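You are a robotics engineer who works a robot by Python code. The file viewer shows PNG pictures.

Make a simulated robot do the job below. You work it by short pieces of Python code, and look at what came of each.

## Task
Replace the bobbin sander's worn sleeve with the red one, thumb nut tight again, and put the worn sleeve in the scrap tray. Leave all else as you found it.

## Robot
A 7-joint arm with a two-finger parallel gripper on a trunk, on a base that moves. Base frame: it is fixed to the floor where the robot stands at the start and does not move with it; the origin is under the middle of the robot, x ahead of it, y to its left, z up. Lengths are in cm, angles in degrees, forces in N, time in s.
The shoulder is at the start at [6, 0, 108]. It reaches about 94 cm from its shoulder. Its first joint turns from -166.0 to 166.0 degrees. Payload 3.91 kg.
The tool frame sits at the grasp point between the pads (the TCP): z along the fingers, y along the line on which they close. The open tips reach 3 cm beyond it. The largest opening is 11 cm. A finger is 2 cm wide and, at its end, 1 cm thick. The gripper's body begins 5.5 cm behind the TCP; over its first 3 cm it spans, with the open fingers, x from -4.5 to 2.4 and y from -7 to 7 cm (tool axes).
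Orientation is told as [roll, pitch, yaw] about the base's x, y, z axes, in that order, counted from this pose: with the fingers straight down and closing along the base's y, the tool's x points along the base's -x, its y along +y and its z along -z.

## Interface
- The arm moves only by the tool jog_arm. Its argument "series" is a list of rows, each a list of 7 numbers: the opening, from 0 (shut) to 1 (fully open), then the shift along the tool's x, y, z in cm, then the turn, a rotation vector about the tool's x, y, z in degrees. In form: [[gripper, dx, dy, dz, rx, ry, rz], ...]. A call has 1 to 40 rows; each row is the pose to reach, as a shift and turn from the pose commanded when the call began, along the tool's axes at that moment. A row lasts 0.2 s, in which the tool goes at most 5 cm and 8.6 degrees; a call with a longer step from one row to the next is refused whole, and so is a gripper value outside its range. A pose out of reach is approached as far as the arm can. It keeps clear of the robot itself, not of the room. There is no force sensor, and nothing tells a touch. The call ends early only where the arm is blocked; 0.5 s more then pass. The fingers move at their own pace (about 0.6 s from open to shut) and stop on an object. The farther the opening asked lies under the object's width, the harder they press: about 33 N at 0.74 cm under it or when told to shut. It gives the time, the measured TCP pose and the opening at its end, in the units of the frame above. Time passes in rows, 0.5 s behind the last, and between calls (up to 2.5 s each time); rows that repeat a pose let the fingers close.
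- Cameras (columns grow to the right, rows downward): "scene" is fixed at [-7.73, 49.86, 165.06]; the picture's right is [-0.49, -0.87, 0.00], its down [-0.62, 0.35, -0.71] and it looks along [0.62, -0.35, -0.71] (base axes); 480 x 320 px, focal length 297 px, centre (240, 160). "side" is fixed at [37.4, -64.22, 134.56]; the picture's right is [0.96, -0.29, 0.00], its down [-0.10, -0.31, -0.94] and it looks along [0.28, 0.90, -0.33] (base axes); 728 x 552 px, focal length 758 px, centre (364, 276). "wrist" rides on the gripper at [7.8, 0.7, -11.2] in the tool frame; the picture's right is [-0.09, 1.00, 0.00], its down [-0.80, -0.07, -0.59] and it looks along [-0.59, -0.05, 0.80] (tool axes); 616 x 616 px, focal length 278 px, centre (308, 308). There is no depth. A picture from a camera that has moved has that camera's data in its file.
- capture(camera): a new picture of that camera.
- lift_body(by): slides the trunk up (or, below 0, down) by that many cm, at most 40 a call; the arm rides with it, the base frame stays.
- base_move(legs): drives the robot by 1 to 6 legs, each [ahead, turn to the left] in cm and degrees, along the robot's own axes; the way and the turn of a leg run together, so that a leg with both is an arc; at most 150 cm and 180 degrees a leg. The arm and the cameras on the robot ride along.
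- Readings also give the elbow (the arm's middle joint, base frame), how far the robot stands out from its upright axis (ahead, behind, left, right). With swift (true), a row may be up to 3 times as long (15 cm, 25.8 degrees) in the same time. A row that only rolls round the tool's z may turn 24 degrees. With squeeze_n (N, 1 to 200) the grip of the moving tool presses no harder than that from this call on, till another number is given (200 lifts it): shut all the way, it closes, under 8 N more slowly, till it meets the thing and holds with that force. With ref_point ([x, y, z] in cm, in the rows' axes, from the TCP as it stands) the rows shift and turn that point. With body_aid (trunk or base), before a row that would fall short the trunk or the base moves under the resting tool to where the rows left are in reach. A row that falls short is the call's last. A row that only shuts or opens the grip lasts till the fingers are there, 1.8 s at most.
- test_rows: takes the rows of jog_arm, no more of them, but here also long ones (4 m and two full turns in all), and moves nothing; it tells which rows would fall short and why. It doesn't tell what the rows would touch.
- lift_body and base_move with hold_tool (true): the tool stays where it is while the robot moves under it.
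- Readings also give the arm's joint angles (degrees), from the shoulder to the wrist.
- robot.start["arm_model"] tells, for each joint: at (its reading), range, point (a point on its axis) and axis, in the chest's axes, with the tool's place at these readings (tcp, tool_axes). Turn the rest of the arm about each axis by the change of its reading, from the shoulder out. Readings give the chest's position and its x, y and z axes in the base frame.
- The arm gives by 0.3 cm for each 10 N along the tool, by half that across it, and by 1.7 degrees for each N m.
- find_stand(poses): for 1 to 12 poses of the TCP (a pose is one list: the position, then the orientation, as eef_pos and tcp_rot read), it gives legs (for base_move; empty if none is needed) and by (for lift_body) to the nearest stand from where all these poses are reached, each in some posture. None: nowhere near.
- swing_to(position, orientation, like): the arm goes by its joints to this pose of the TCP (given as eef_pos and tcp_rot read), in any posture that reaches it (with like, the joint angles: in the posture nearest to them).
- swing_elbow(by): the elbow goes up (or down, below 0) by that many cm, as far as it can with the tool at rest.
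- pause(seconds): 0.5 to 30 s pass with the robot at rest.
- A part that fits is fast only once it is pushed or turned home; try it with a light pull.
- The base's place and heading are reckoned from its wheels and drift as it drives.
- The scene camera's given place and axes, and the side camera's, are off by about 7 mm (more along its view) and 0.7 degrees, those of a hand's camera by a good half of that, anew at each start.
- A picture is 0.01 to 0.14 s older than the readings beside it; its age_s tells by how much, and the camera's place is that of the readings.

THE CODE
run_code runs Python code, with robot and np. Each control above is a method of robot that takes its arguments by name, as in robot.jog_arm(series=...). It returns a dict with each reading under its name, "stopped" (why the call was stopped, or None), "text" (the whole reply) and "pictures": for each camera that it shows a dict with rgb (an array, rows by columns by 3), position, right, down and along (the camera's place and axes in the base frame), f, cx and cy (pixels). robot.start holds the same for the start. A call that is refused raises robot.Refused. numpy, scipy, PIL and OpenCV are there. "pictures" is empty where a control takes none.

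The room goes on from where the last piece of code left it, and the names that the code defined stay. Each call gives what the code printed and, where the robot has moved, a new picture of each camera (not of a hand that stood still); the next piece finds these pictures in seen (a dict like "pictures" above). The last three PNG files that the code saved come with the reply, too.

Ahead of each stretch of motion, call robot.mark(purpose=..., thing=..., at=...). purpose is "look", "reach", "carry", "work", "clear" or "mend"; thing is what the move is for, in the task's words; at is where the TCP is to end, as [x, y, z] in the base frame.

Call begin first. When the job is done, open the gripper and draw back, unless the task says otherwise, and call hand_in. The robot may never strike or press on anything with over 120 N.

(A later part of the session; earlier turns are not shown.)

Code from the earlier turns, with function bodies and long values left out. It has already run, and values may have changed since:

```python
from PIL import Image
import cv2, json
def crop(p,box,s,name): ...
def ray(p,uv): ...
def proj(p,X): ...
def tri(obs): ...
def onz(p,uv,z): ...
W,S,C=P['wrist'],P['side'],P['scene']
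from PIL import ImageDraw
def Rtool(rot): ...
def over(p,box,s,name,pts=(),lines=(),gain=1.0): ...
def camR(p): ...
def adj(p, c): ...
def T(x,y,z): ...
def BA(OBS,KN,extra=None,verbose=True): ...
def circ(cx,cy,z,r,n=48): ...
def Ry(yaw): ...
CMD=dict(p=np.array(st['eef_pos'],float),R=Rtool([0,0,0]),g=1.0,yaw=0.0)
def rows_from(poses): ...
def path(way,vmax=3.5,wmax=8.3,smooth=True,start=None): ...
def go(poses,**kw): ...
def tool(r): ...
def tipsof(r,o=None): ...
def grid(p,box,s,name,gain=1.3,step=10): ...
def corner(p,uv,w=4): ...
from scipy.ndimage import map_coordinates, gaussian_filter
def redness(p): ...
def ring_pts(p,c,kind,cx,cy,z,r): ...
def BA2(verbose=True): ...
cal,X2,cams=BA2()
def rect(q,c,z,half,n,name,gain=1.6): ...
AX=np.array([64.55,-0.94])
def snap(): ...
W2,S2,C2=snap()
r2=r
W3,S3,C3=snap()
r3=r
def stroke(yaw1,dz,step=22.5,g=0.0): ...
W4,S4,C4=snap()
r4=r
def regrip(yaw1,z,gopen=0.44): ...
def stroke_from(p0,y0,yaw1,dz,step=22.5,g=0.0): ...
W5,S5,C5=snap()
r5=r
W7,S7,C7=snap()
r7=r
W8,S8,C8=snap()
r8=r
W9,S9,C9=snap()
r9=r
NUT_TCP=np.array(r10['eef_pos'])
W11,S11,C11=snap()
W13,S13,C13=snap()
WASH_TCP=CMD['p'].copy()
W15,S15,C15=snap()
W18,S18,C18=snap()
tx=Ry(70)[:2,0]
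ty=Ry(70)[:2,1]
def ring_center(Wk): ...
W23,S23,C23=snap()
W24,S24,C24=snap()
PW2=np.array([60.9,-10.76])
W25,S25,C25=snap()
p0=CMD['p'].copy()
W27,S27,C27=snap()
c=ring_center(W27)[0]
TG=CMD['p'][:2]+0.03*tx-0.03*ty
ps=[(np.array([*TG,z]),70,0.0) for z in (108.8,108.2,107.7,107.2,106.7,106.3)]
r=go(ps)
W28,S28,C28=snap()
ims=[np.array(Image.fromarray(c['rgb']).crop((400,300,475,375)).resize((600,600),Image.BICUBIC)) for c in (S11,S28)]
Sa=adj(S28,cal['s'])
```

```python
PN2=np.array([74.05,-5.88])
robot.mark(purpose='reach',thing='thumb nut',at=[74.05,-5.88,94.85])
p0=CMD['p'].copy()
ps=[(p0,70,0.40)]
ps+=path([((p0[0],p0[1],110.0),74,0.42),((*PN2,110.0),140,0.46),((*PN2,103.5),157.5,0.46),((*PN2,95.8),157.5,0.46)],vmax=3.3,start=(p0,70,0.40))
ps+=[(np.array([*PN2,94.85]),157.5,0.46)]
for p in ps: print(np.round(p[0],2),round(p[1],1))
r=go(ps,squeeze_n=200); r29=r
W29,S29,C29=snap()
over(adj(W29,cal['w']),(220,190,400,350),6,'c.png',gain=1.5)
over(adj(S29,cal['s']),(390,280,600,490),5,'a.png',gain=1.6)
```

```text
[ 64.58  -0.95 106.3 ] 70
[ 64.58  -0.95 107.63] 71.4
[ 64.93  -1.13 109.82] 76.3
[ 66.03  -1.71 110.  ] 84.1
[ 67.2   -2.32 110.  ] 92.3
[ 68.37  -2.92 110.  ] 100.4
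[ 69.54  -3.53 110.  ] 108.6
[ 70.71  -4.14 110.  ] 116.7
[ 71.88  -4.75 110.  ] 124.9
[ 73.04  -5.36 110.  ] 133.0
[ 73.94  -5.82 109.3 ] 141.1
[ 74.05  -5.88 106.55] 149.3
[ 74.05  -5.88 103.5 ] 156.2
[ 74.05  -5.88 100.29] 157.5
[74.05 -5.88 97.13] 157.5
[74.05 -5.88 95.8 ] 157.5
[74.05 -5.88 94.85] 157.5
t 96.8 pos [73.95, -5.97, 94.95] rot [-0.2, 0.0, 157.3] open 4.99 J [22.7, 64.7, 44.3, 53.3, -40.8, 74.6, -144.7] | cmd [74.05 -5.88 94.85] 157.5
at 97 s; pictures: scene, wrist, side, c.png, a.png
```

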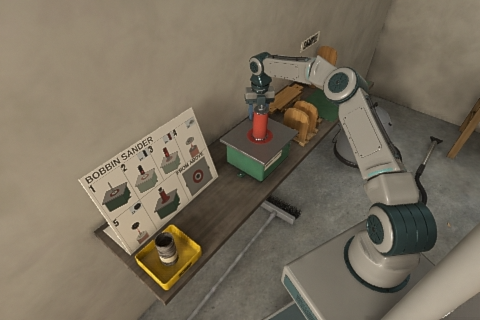

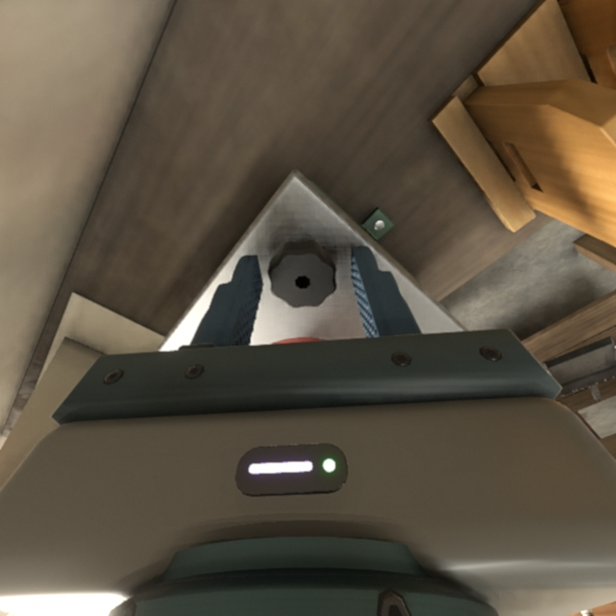

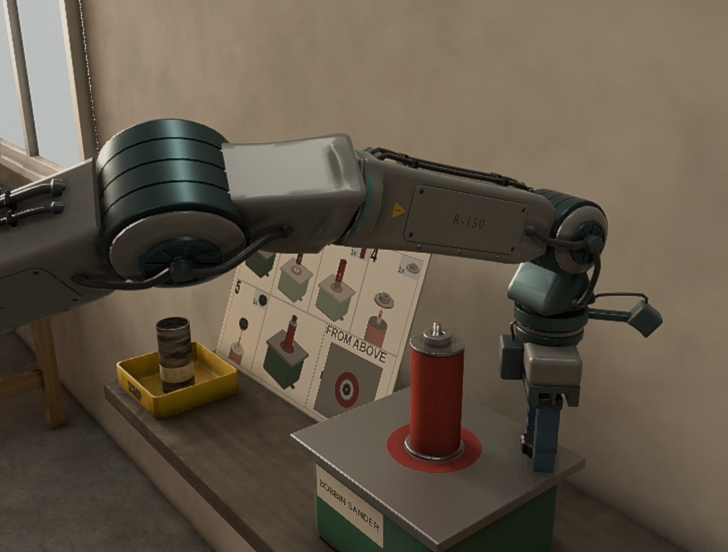

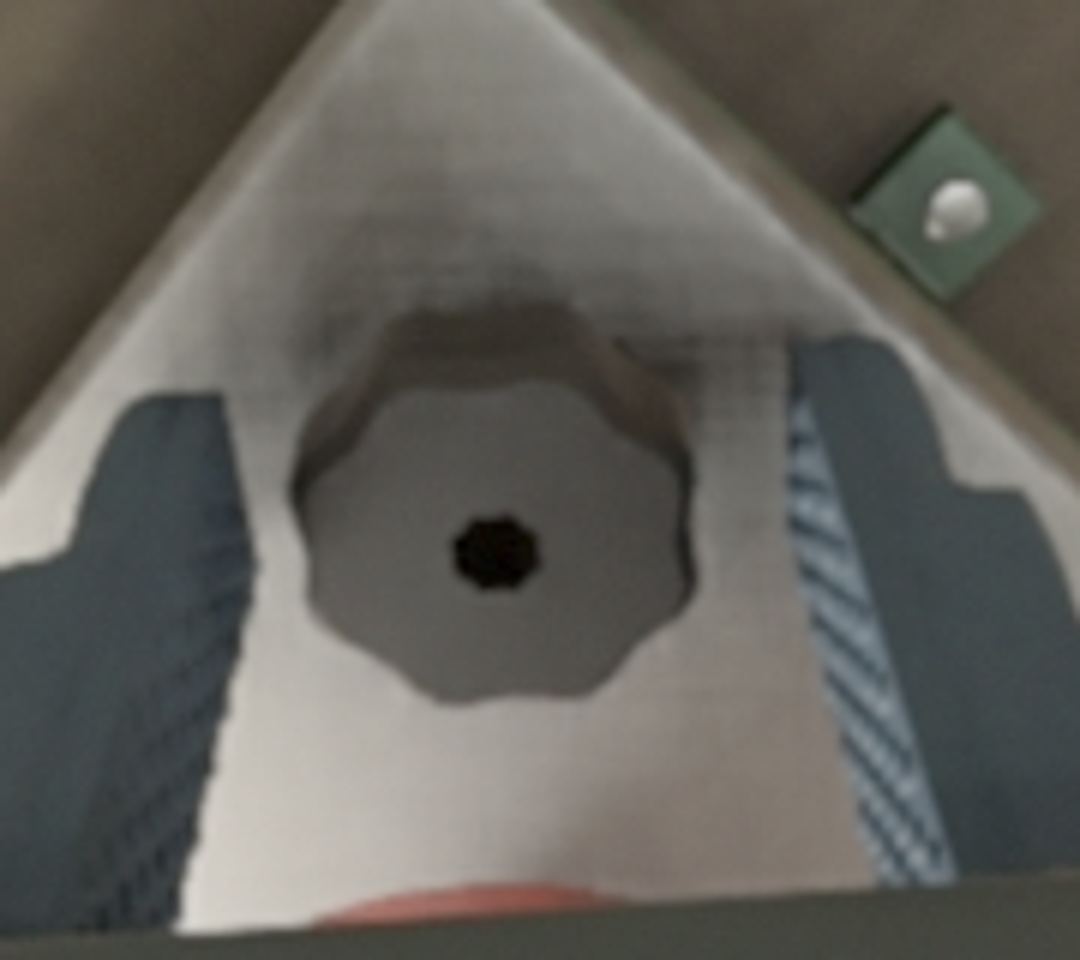

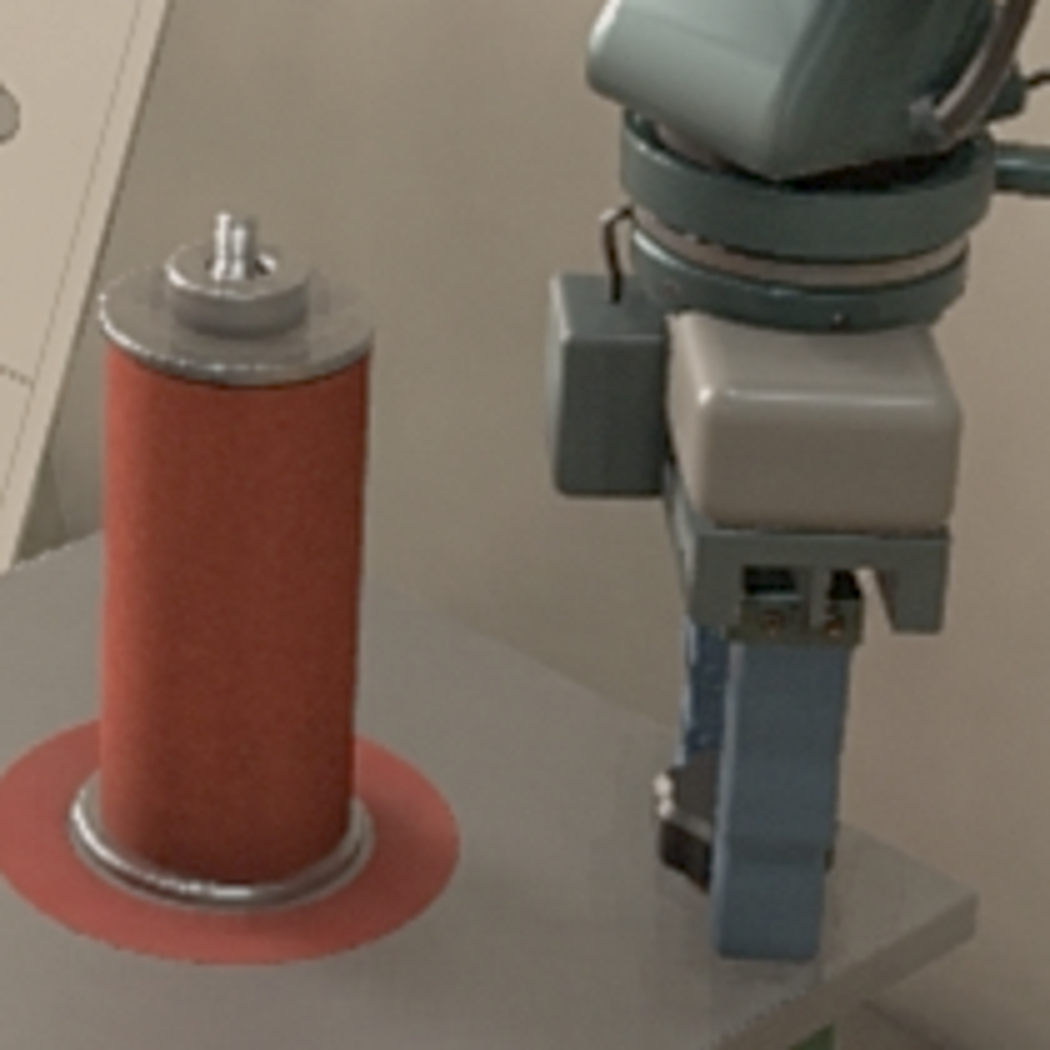

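```python
p0=CMD['p'].copy()
r=go([(p0,157.5,0.0)]); r30=r
assert 3.3<r['opening']<3.7
robot.mark(purpose='carry',thing='thumb nut',at=[64.55,-0.94,108.3])
ps=path([((*PN2,110.6),157.5,0),((*AX,110.9),157.5,0),((*AX,109.15),157.5,0)],vmax=3.2)
r=go(ps); r31=r
W31,S31,C31=snap()
Sa=adj(S31,cal['s'])
zt=r['eef_pos'][2]-1.44
over(Sa,(395,275,485,365),12,'b.png',lines=[circ(*AX,zt,1.8)],gain=1.6)
c=ring_center(W31)[0]; print(c)
over(adj(W31,cal['w']),(220,170,400,330),6,'c.png',lines=[circ(*c[:2],zt,1.8),circ(*c[:2],zt,.38)],gain=1.5)
def hole(Wk,u=(305.6,282)):
    g=cv2.GaussianBlur(Wk['rgb'].astype(np.float32).sum(2),(0,0),.8); x0,y0=int(u[0])-12,int(u[1])-12; sub=g[y0:y0+25,x0:x0+25]
    w=np.clip((np.percentile(sub,75)+sub.min())/2-sub,0,None)>0; yy,xx=np.mgrid[:25,:25]
    return np.array([x0+.5+xx[w].mean(),y0+.5+yy[w].mean()])
for n,Wk,rk,z in (('2',W2,r2,106.23),('3',W3,r3,106.25),('4',W4,r4,106.34),('5',W5,r5,106.45),('7',W7,r7,106.67),('8',W8,r8,106.78),('9',W9,r9,r9['eef_pos'][2]-1.44),('31',W31,r31,zt)):
    h=hole(Wk); print(n,h.round(1),'nut-ring',(onz(adj(Wk,cal['w']),h,z)[:2]-ring_center(Wk)[0][:2]).round(3),'nut',onz(adj(Wk,cal['w']),h,z)[:2].round(2),rk['eef_pos'],rk['tcp_rot'])
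```

```text
t 97.7 pos [73.96, -5.98, 94.95] rot [-0.2, 0.0, 157.3] open 3.48 J [22.7, 64.7, 44.3, 53.3, -40.8, 74.7, -144.7] | cmd [74.05 -5.88 94.85] 157.5
t 100.4 pos [64.54, -0.88, 109.11] rot [-0.2, 0.0, 157.3] open 3.48 J [29.8, 42.5, 50.6, 75.1, -32.2, 76.9, -137.2] | cmd [ 64.55  -0.94 109.15] 157.5
[64.62843097 -0.96730871  4.9791209 ]
2 [305.6 281.7] nut-ring [ 0.019 -0.038] nut [64.54 -0.96] [64.61, -0.89, 107.65] [0.0, -0.1, -157.5]
3 [305.3 282. ] nut-ring [-0.004 -0.01 ] nut [64.57 -0.86] [64.57, -0.87, 107.67] [0.1, -0.1, -89.8]
4 [305.8 282. ] nut-ring [-0.045 -0.028] nut [64.64 -1.04] [64.52, -0.87, 107.79] [0.0, -0.1, 158.0]
5 [305.9 281.9] nut-ring [-0.034 -0.048] nut [64.65 -1.03] [64.57, -0.97, 107.94] [-0.2, 0.1, 157.3]
7 [305.7 280.1] nut-ring [-0.013 -0.042] nut [64.61 -0.98] [64.54, -0.91, 108.2] [-0.1, 0.0, 157.7]
8 [305.6 281.3] nut-ring [-0.003 -0.038] nut [64.61 -0.98] [64.57, -0.92, 108.23] [-0.1, 0.1, 157.8]
9 [305.8 282.2] nut-ring [ 0.053 -0.133] nut [64.69 -1.  ] [64.72, -0.9, 108.83] [0.2, 0.2, 157.4]
31 [305.8 282. ] nut-ring [ 0.019 -0.007] nut [64.65 -0.97] [64.54, -0.88, 109.11] [-0.2, 0.0, 157.3]
at 100 s; pictures: scene, wrist, side, b.png, c.png
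```

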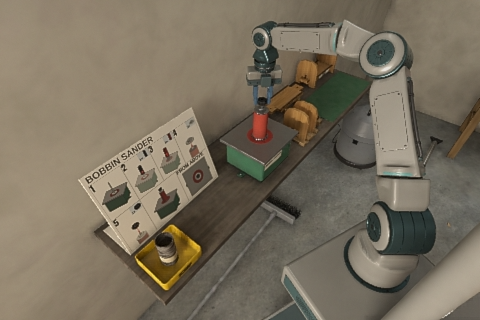

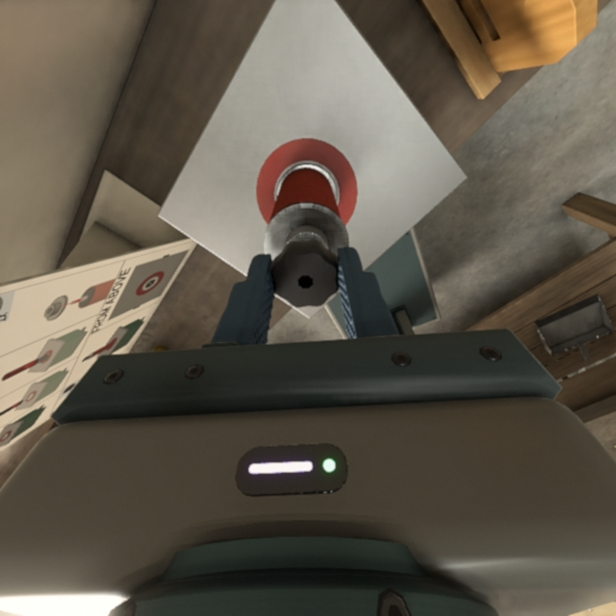

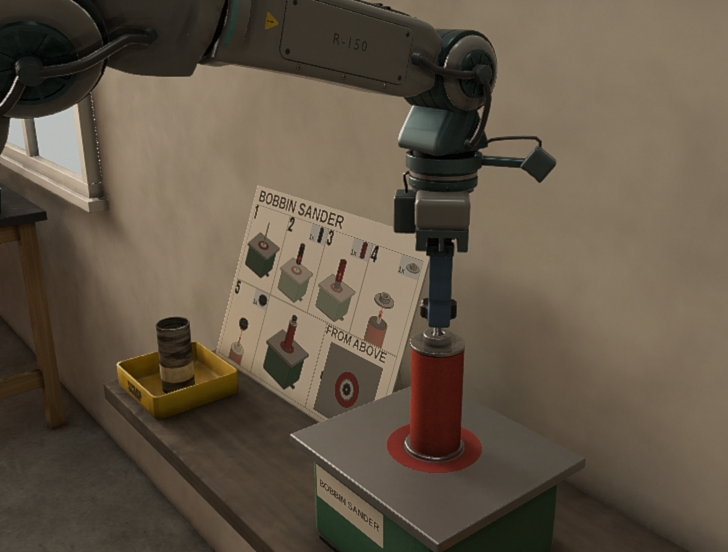

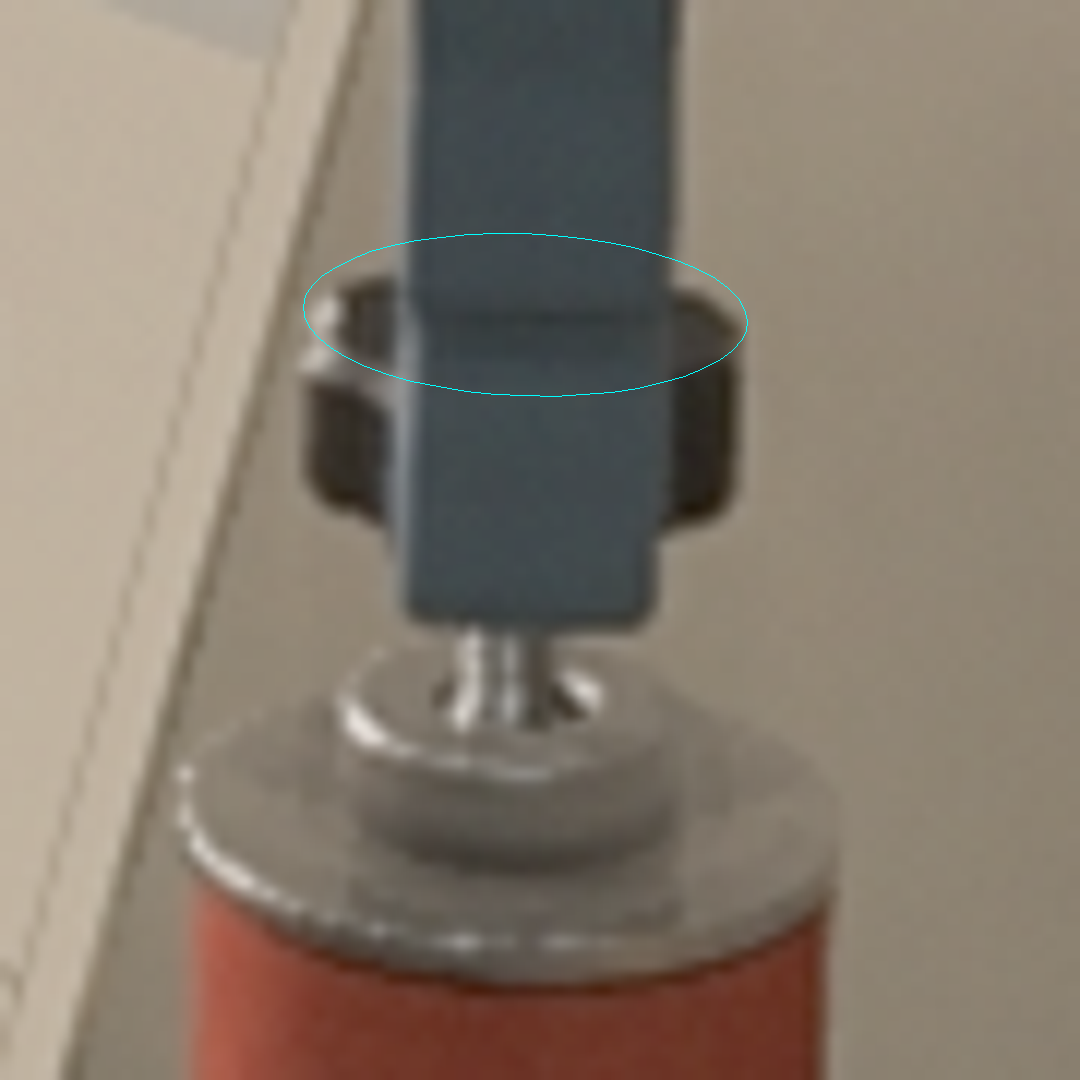

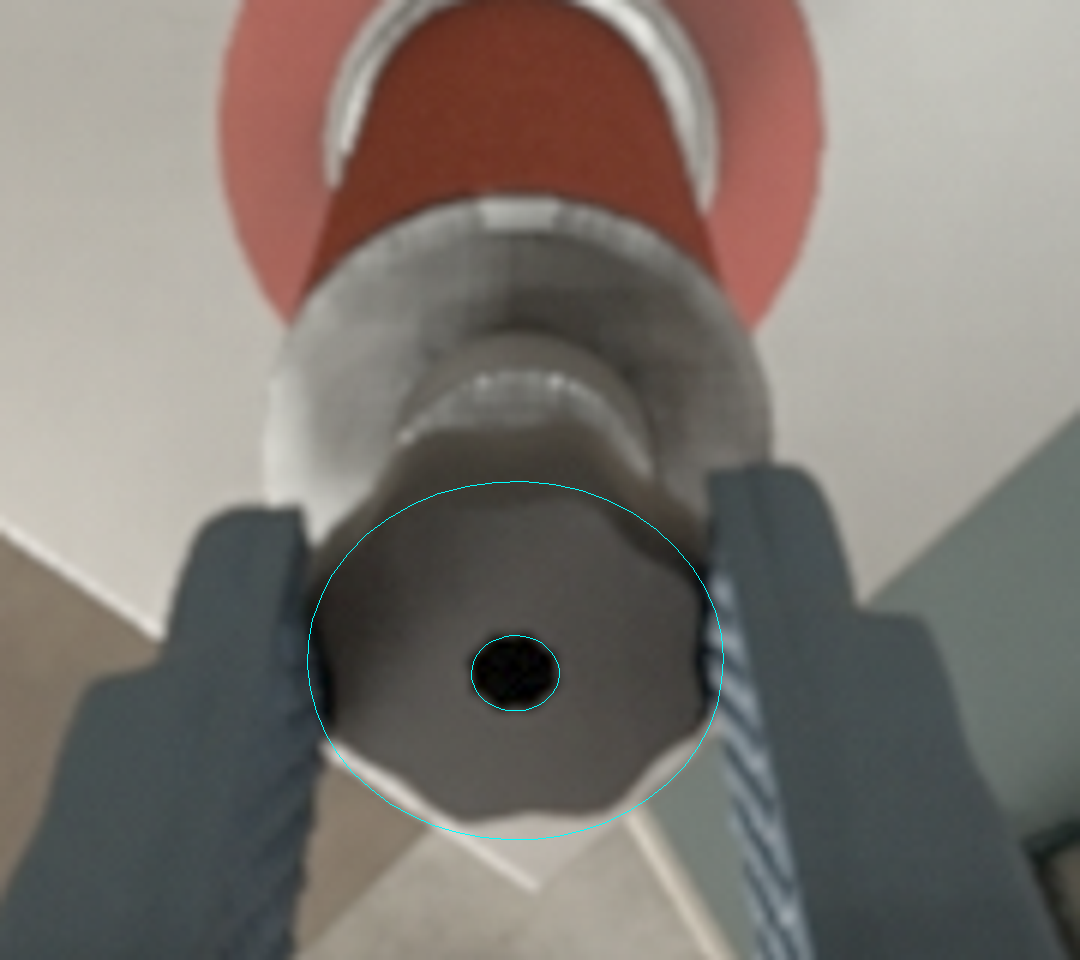

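```python
TG=CMD['p'][:2]+np.array([-0.03,-0.02])
r=go([(np.array([*TG,z]),157.5,0.0) for z in (108.8,108.45,108.1)]); r32=r
W32,S32,C32=snap()
print(hole(W32))
def strip(Ss,name):
    ims=[np.array(Image.fromarray(c['rgb']).crop((412,298,462,358)).resize((400,480),Image.BICUBIC)) for c in Ss]
    im=Image.fromarray(np.clip((np.hstack(ims)/255.)**(1/1.7)*255,0,255).astype(np.uint8)); d=ImageDraw.Draw(im)
    for y in (120,200): d.line([(0,y),(im.width,y)],fill=(0,255,255))
    im.save(name)
if r['eef_pos'][2]<108.55:
    robot.mark(purpose='work',thing='thumb nut',at=[64.55,-0.94,107.65])
    r=go(stroke(-157.5,-0.12)); r33=r
    W33,S33,C33=snap(); print(hole(W33))
    strip([S8,S32,S33],'a.png')
    over(adj(W33,cal['w']),(220,170,400,330),6,'c.png',gain=1.5)
else:
    strip([S8,S32],'a.png')
```

```text
t 101.2 pos [64.58, -1.01, 108.26] rot [-0.2, 0.0, 157.3] open 3.48 J [29.9, 42.8, 50.4, 75.9, -32.5, 75.9, -137.0] | cmd [ 64.52  -0.96 108.1 ] 157.5
[305.87241379 281.94827586]
t 104.4 pos [64.64, -0.86, 108.25] rot [-0.2, 0.1, -157.2] open 3.48 J [-9.1, 34.9, -16.2, 76.2, 10.1, 70.2, 149.4] | cmd [ 64.52  -0.96 107.98] -157.5
[305.52469136 281.68518519]
at 104 s; pictures: scene, wrist, side, a.png, c.png
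```

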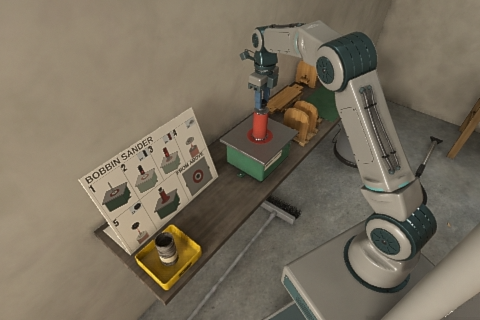

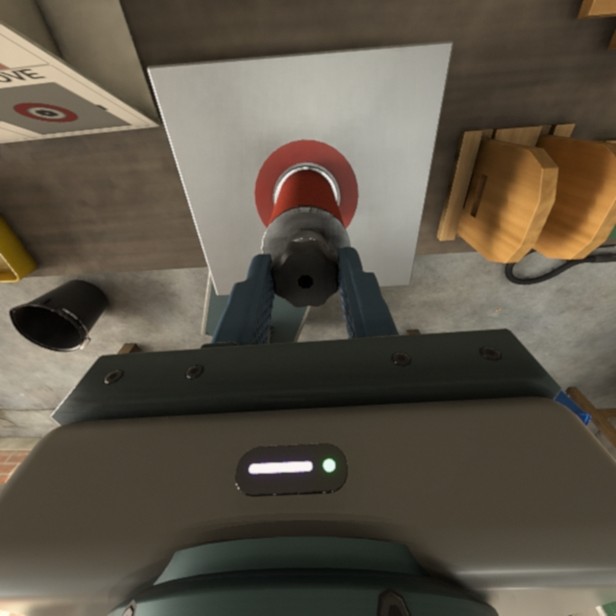

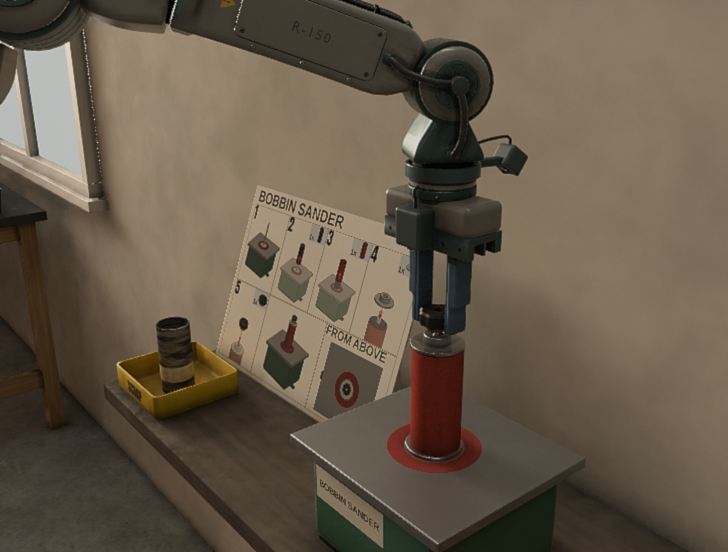

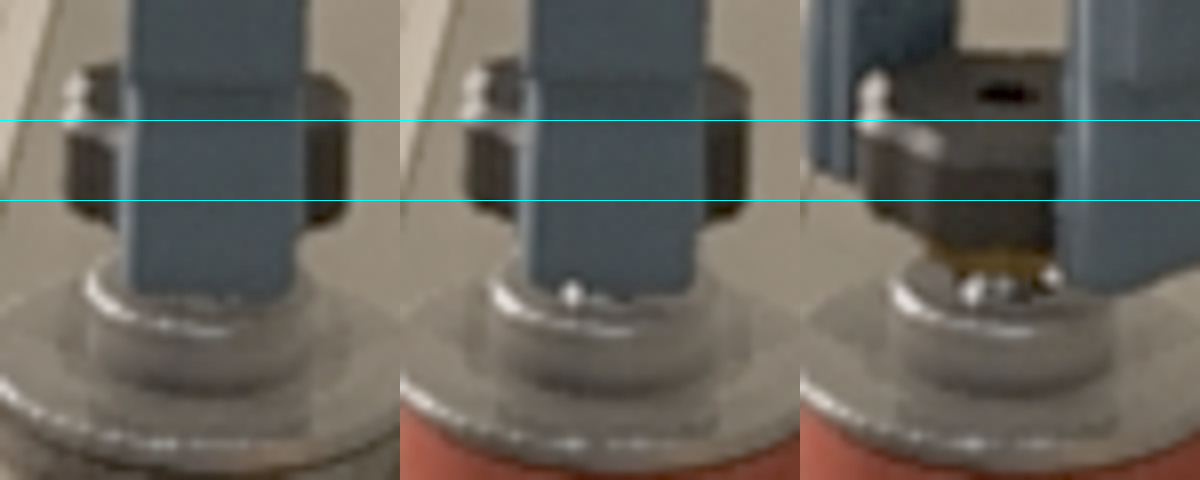

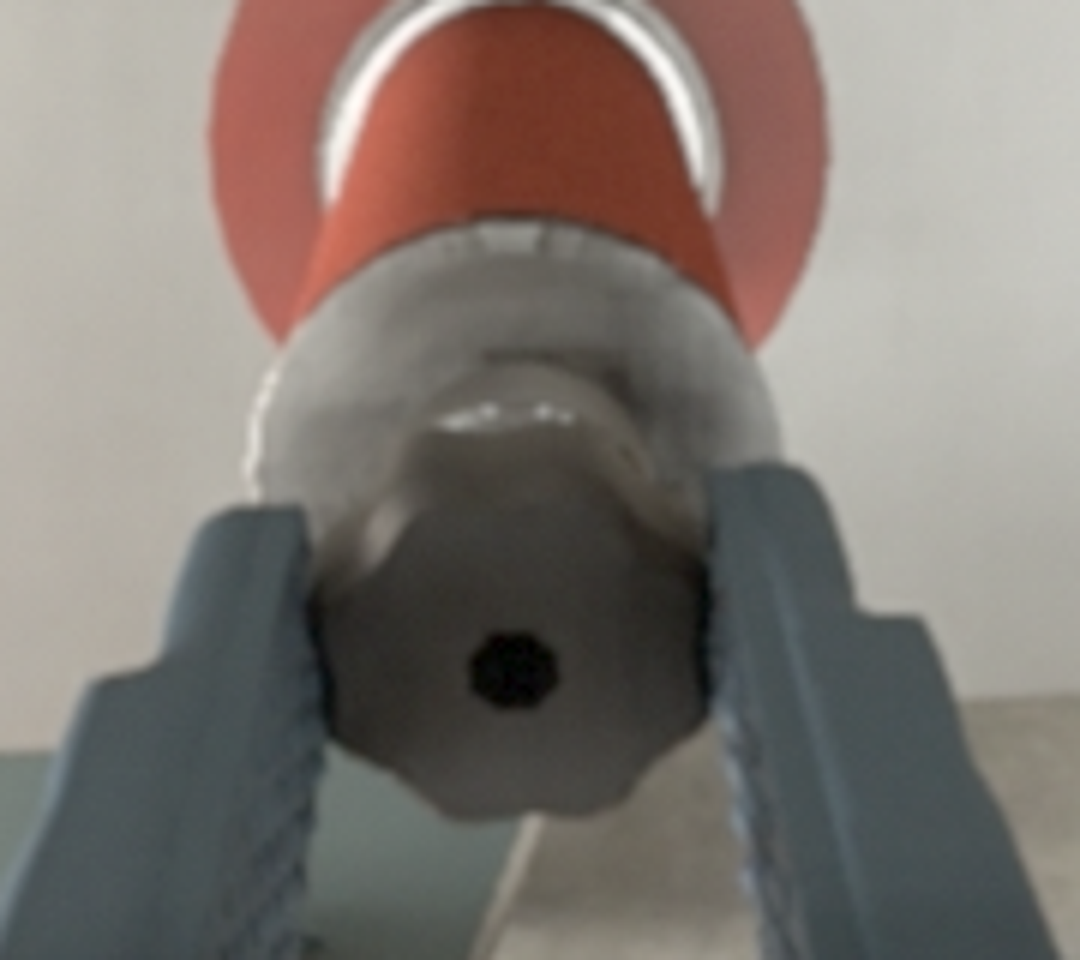

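```python
def nut_h(Sk):
    g=cv2.GaussianBlur(Sk['rgb'].astype(np.float32).sum(2),(0,0),.6); sub=g[305:319,435:442]
    prof=sub.mean(1); 
    # darkest row inside the nut's top face
    i=np.argmin(prof[1:-1])+1; a,b,c=prof[i-1:i+2]; return 305+i+.5+(a-c)/(2*(a-2*b+c))
AXc=TG.copy()
def regrip(yaw1,z,gopen=0.44):
    y0=CMD['yaw']; p0=CMD['p'].copy(); p1=np.array([*AXc,z]); n=int(np.ceil(abs(yaw1-y0)/22.5-1e-6))
    return [(p0,y0,gopen)]+[(p0+(p1-p0)*k/n,y0+(yaw1-y0)*k/n,gopen) for k in range(1,n+1)]+[(p1,yaw1,0.0)]
ps=regrip(157.5,108.17); ps+=stroke_from(ps[-1][0],157.5,-157.5,-0.2)
r=go(ps); r34=r
W34,S34,C34=snap(); print(hole(W34))
strip([S2,S33,S34],'a.png')
def hole_s(Sk):
    g=Sk['rgb'].astype(np.float32).sum(2); best=None
    sub=cv2.GaussianBlur(g,(0,0),.6)[:,436:441].mean(1)
    sc=[(sub[v-3]+sub[v+3])/2-sub[v] if max(sub[v-3],sub[v+3])<170 else -99 for v in range(306,317)]
    i=306+int(np.argmax(sc)); a,b,c=sub[i-1:i+2]; return i+.5+(a-c)/(2*(a-2*b+c))
v0=hole_s(S2); print([(round(hole_s(k),2),round((v0-hole_s(k))/9.43,3)) for k in (S,S2,S3,S33,S34)])
```

```text
t 111.7 pos [64.54, -0.88, 107.91] rot [0.0, 0.1, -157.8] open 3.48 J [-9.0, 35.0, -16.0, 76.4, 9.8, 69.7, 150.2] | cmd [ 64.52  -0.96 107.97] -157.5
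[305.54635762 283.53311258]
[(314.69, -0.006), (314.63, 0.0), (314.57, 0.006), (309.78, 0.514), (310.87, 0.398)]
at 112 s; pictures: scene, wrist, side, a.png
```

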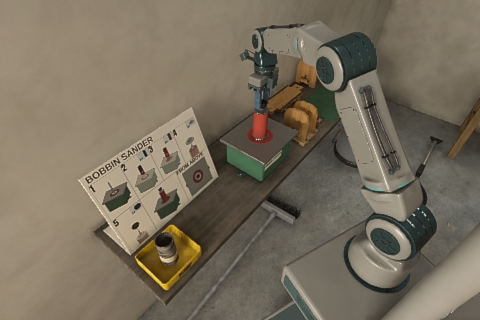

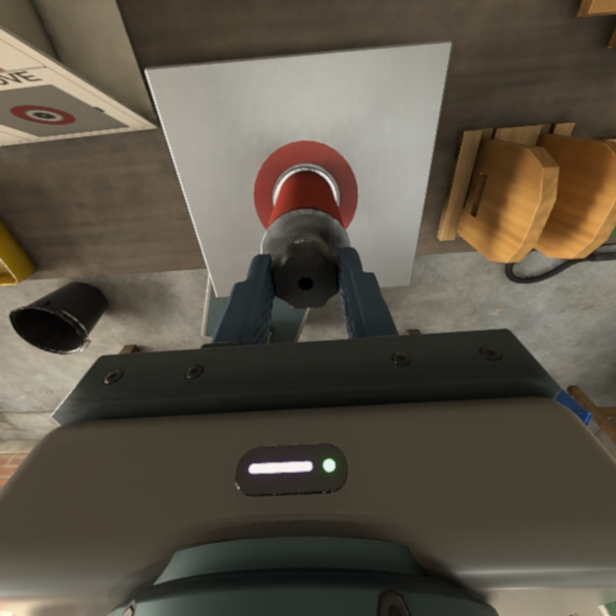

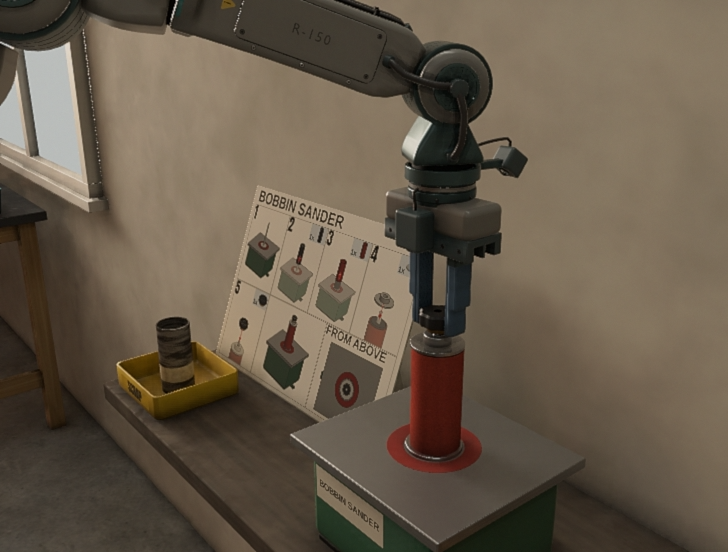

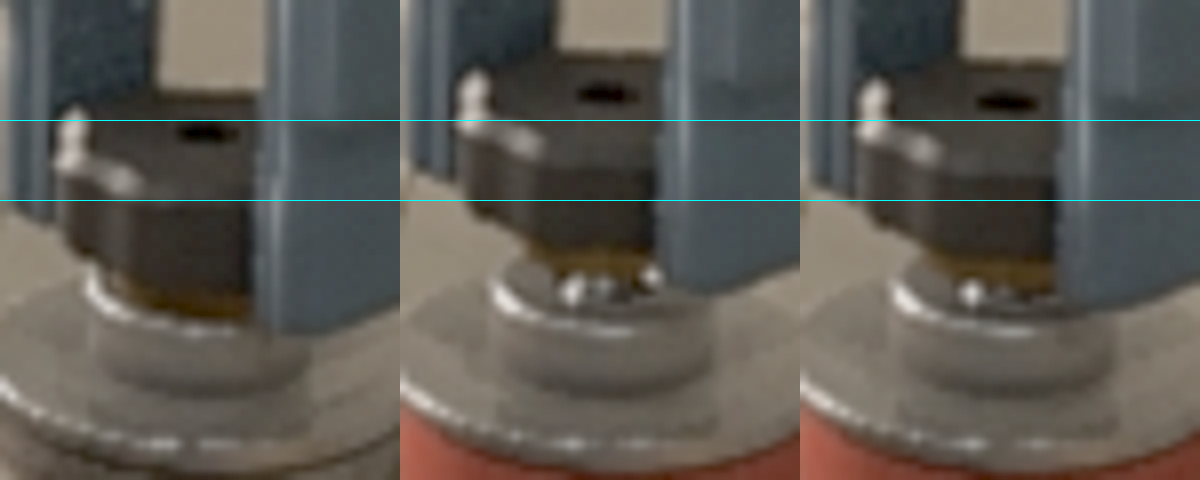

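```python
h=0.40
for i in range(3):
    ps=regrip(157.5,107.70+h); ps+=stroke_from(ps[-1][0],157.5,-157.5,-0.12)
    r=go(ps)
    Wk,Sk,Ck=snap(); hm=(v0-hole_s(Sk))/9.43; h-=0.109; print(hole(Wk).round(1),'height',round(hm,3),'expected',round(h,3))
    if r['stopped'] or abs(r['tcp_rot'][2]+157.5)>1.2 or hm<0.13: break
W35,S35,C35=Wk,Sk,Ck; r35=r
strip([S2,S34,S35],'a.png')
over(adj(W35,cal['w']),(220,170,400,330),6,'c.png',gain=1.5)
```

```text
t 118.9 pos [64.58, -0.86, 107.94] rot [0.0, 0.1, -157.8] open 3.48 J [-9.2, 35.0, -16.2, 76.4, 9.9, 69.8, 150.1] | cmd [ 64.52  -0.96 107.98] -157.5
[305.7 282.6] height 0.294 expected 0.291
t 126.2 pos [64.48, -0.88, 107.85] rot [0.0, 0.2, -157.8] open 3.48 J [-10.0, 35.2, -17.5, 76.8, 10.8, 69.5, 149.5] | cmd [ 64.52  -0.96 107.87] -157.5
[305.7 282.1] height 0.18 expected 0.182
t 133.5 pos [64.56, -0.87, 107.71] rot [0.2, 0.1, -157.5] open 3.48 J [-10.2, 35.2, -17.8, 76.8, 10.7, 69.4, 149.4] | cmd [ 64.52  -0.96 107.76] -157.5
[305.7 282.4] height 0.07 expected 0.073
at 133 s; pictures: scene, wrist, side, a.png, c.png
```

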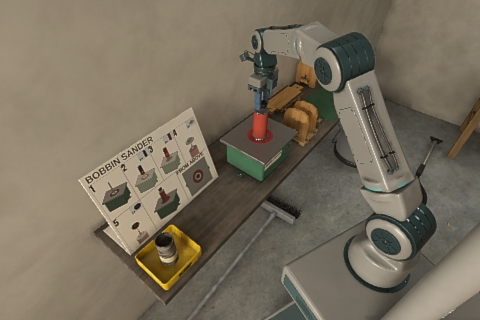

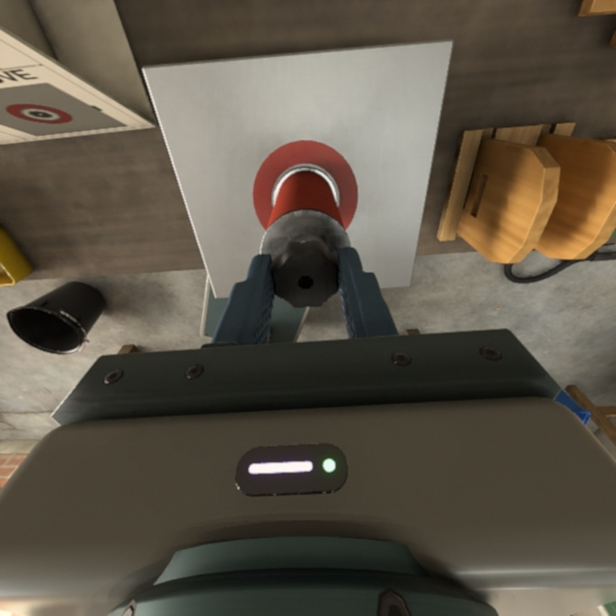

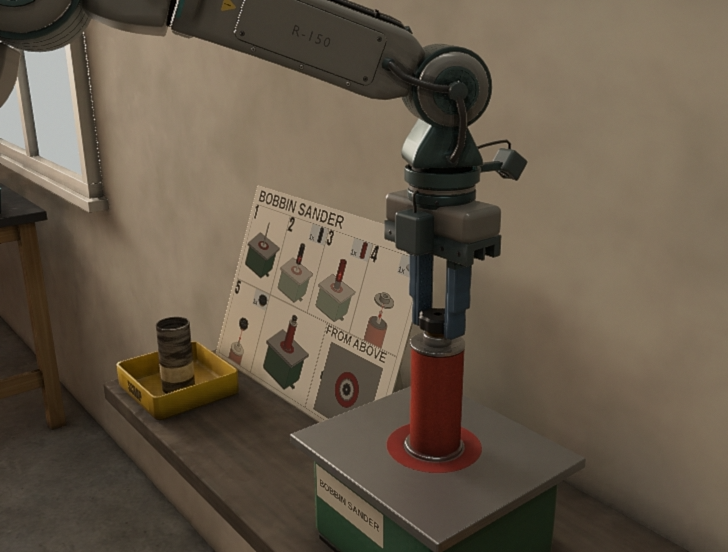

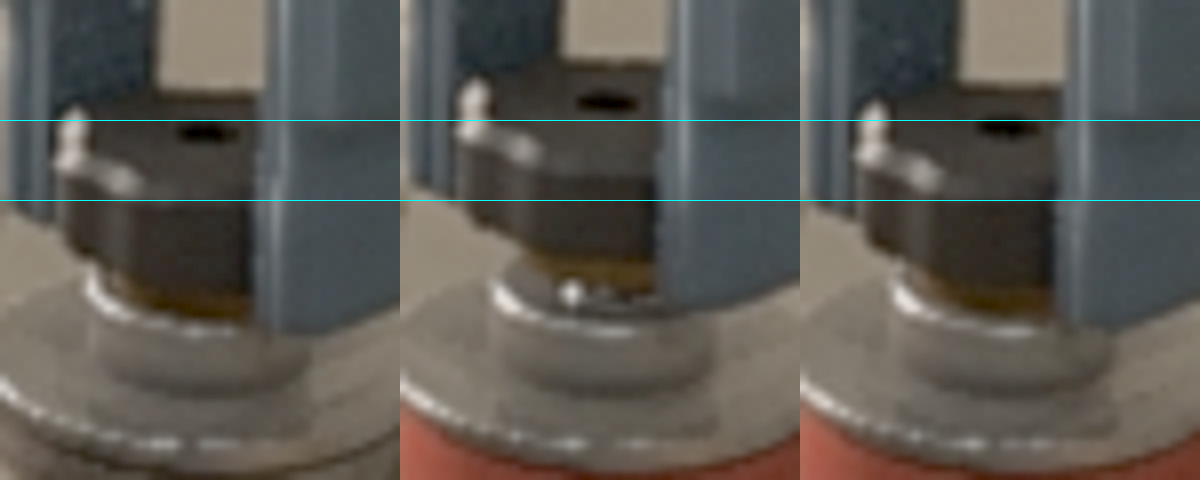

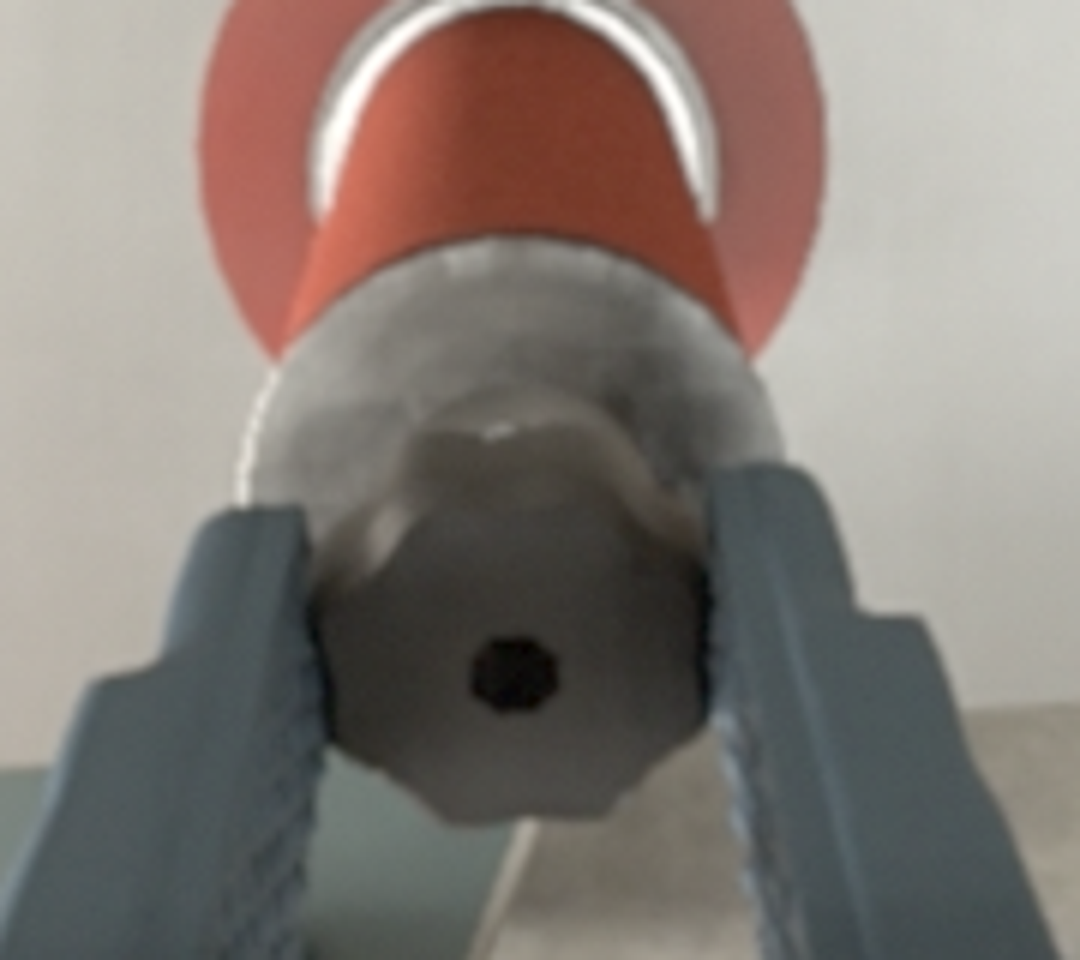

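```python
ps=regrip(157.5,107.76); ps+=stroke_from(ps[-1][0],157.5,0,-0.06); ps+=stroke_from(ps[-1][0],0,-45,-0.02,step=9)
r=go(ps); r36=r
W36,S36,C36=snap(); print(hole(W36).round(1),(v0-hole_s(S36))/9.43)
strip([S2,S35,S36],'a.png')
def wstrip(Ws,name):
    ims=[np.array(Image.fromarray(c['rgb']).crop((260,230,350,320)).resize((540,540),Image.BICUBIC)) for c in Ws]
    Image.fromarray(np.clip((np.hstack(ims)/255.)**(1/1.6)*255,0,255).astype(np.uint8)).save(name)
wstrip([W3,W36],'c.png')
```

```text
t 140.3 pos [64.54, -0.99, 107.65] rot [0.0, 0.0, -45.4] open 3.48 J [5.5, 34.5, 7.3, 76.9, -4.3, 68.9, 47.3] | cmd [ 64.52  -0.96 107.68] -45.0
[305.9 283. ] 0.017430294
at 140 s; pictures: scene, wrist, side, a.png, c.png
```

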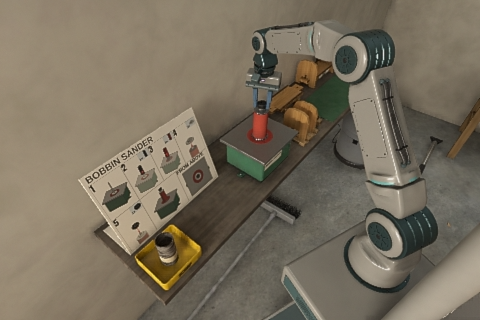

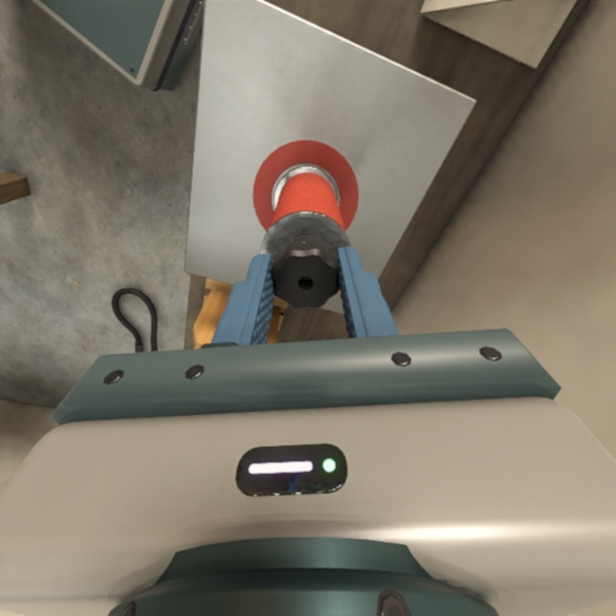

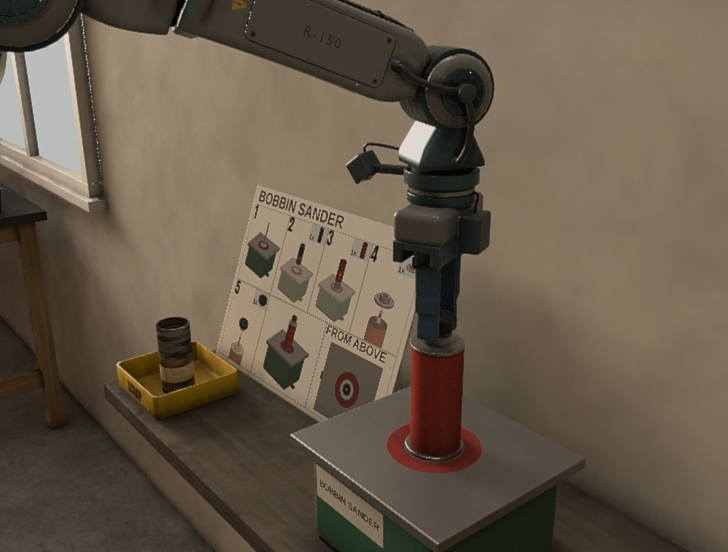

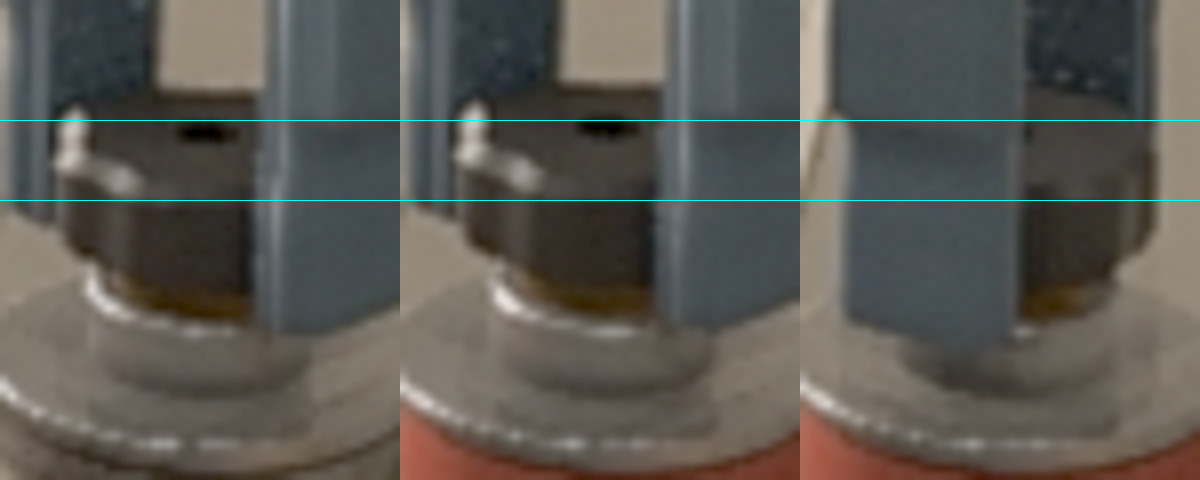

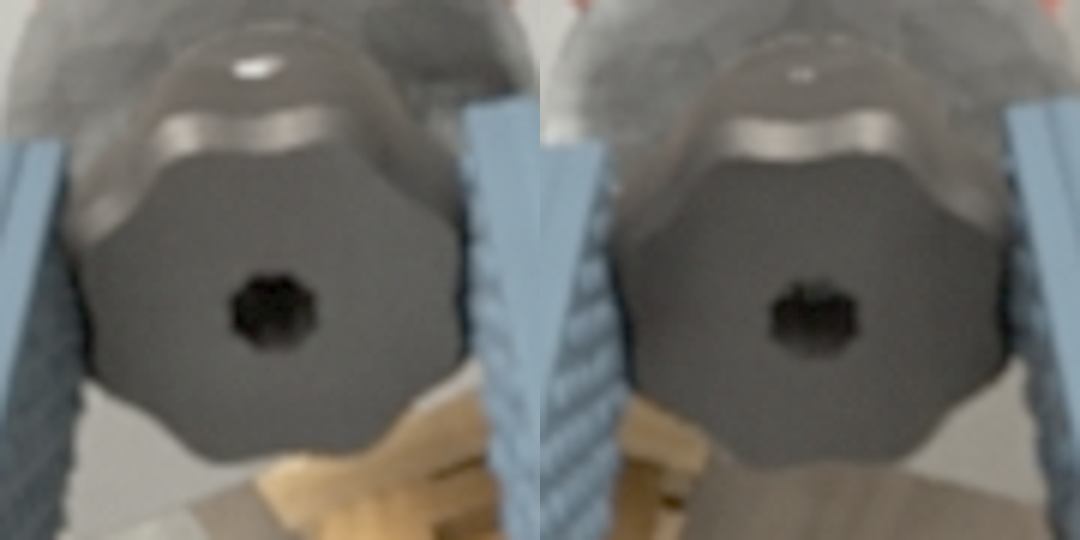

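```python
r=go(stroke(-80,-0.01,step=7)); r37=r
W37,S37,C37=snap(); print(hole(W37).round(1),(v0-hole_s(S37))/9.43)
def nutrect(Wk,rk,n=400,half=2.3):
    q=adj(Wk,cal['w']); p,Rr=tool(rk); z=p[2]-1.42; c=onz(q,hole(Wk),z)
    xs=np.linspace(-half,half,n); U_,V_=np.meshgrid(xs,xs)
    Y=c+U_[...,None]*Rr[:,1]-V_[...,None]*Rr[:,0]; u=proj(q,Y).astype(np.float32)-.5
    return cv2.remap(Wk['rgb'],u[...,0],u[...,1],cv2.INTER_CUBIC)
def lobe_angle(Wk,rk):
    im=nutrect(Wk,rk).astype(np.float32).sum(2); n=400; s=(n-1)/4.6
    a=np.radians(np.arange(0,360,3)); rr=np.linspace(.2,.6,41); out=[]
    for t in a:
        v=map_coordinates(im,[199.5+s*rr*np.sin(t),199.5+s*rr*np.cos(t)],order=1); out.append(np.mean(np.clip((v[-1]-v)/(v[-1]-v.min()+1e-6),0,1)))
    z=np.sum((np.array(out)-np.mean(out))*np.exp(8j*a)); return round(np.degrees(np.angle(z))/8%45,1)
def nstrip(L,name):
    im=Image.fromarray(np.clip((np.hstack([nutrect(*x) for x in L])/255.)**(1/1.7)*255,0,255).astype(np.uint8)); d=ImageDraw.Draw(im)
    for k in range(len(L)):
        for t in np.radians(np.arange(22.5,360,45)): d.line([(400*k+200+110*np.cos(t),200+110*np.sin(t)),(400*k+200+190*np.cos(t),200+190*np.sin(t))],fill=(0,255,255))
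    im.save(name)
L=[(W3,r3),(W36,r36),(W37,r37)]; nstrip(L,'c.png'); print([lobe_angle(*x) for x in L+[(W2,r2),(W35,r35),(W8,r8)]])
strip([S3,S37],'a.png')
```

```text
t 141.7 pos [64.57, -0.97, 107.64] rot [0.1, 0.1, -79.7] open 3.48 J [0.6, 34.3, -0.6, 76.9, 0.4, 68.7, 78.6] | cmd [ 64.52  -0.96 107.67] -80.0
[305.7 283.1] -0.010893124
[23.6, 22.9, 23.8, 24.3, 22.9, 22.8]
at 142 s; pictures: scene, wrist, side, c.png, a.png
```

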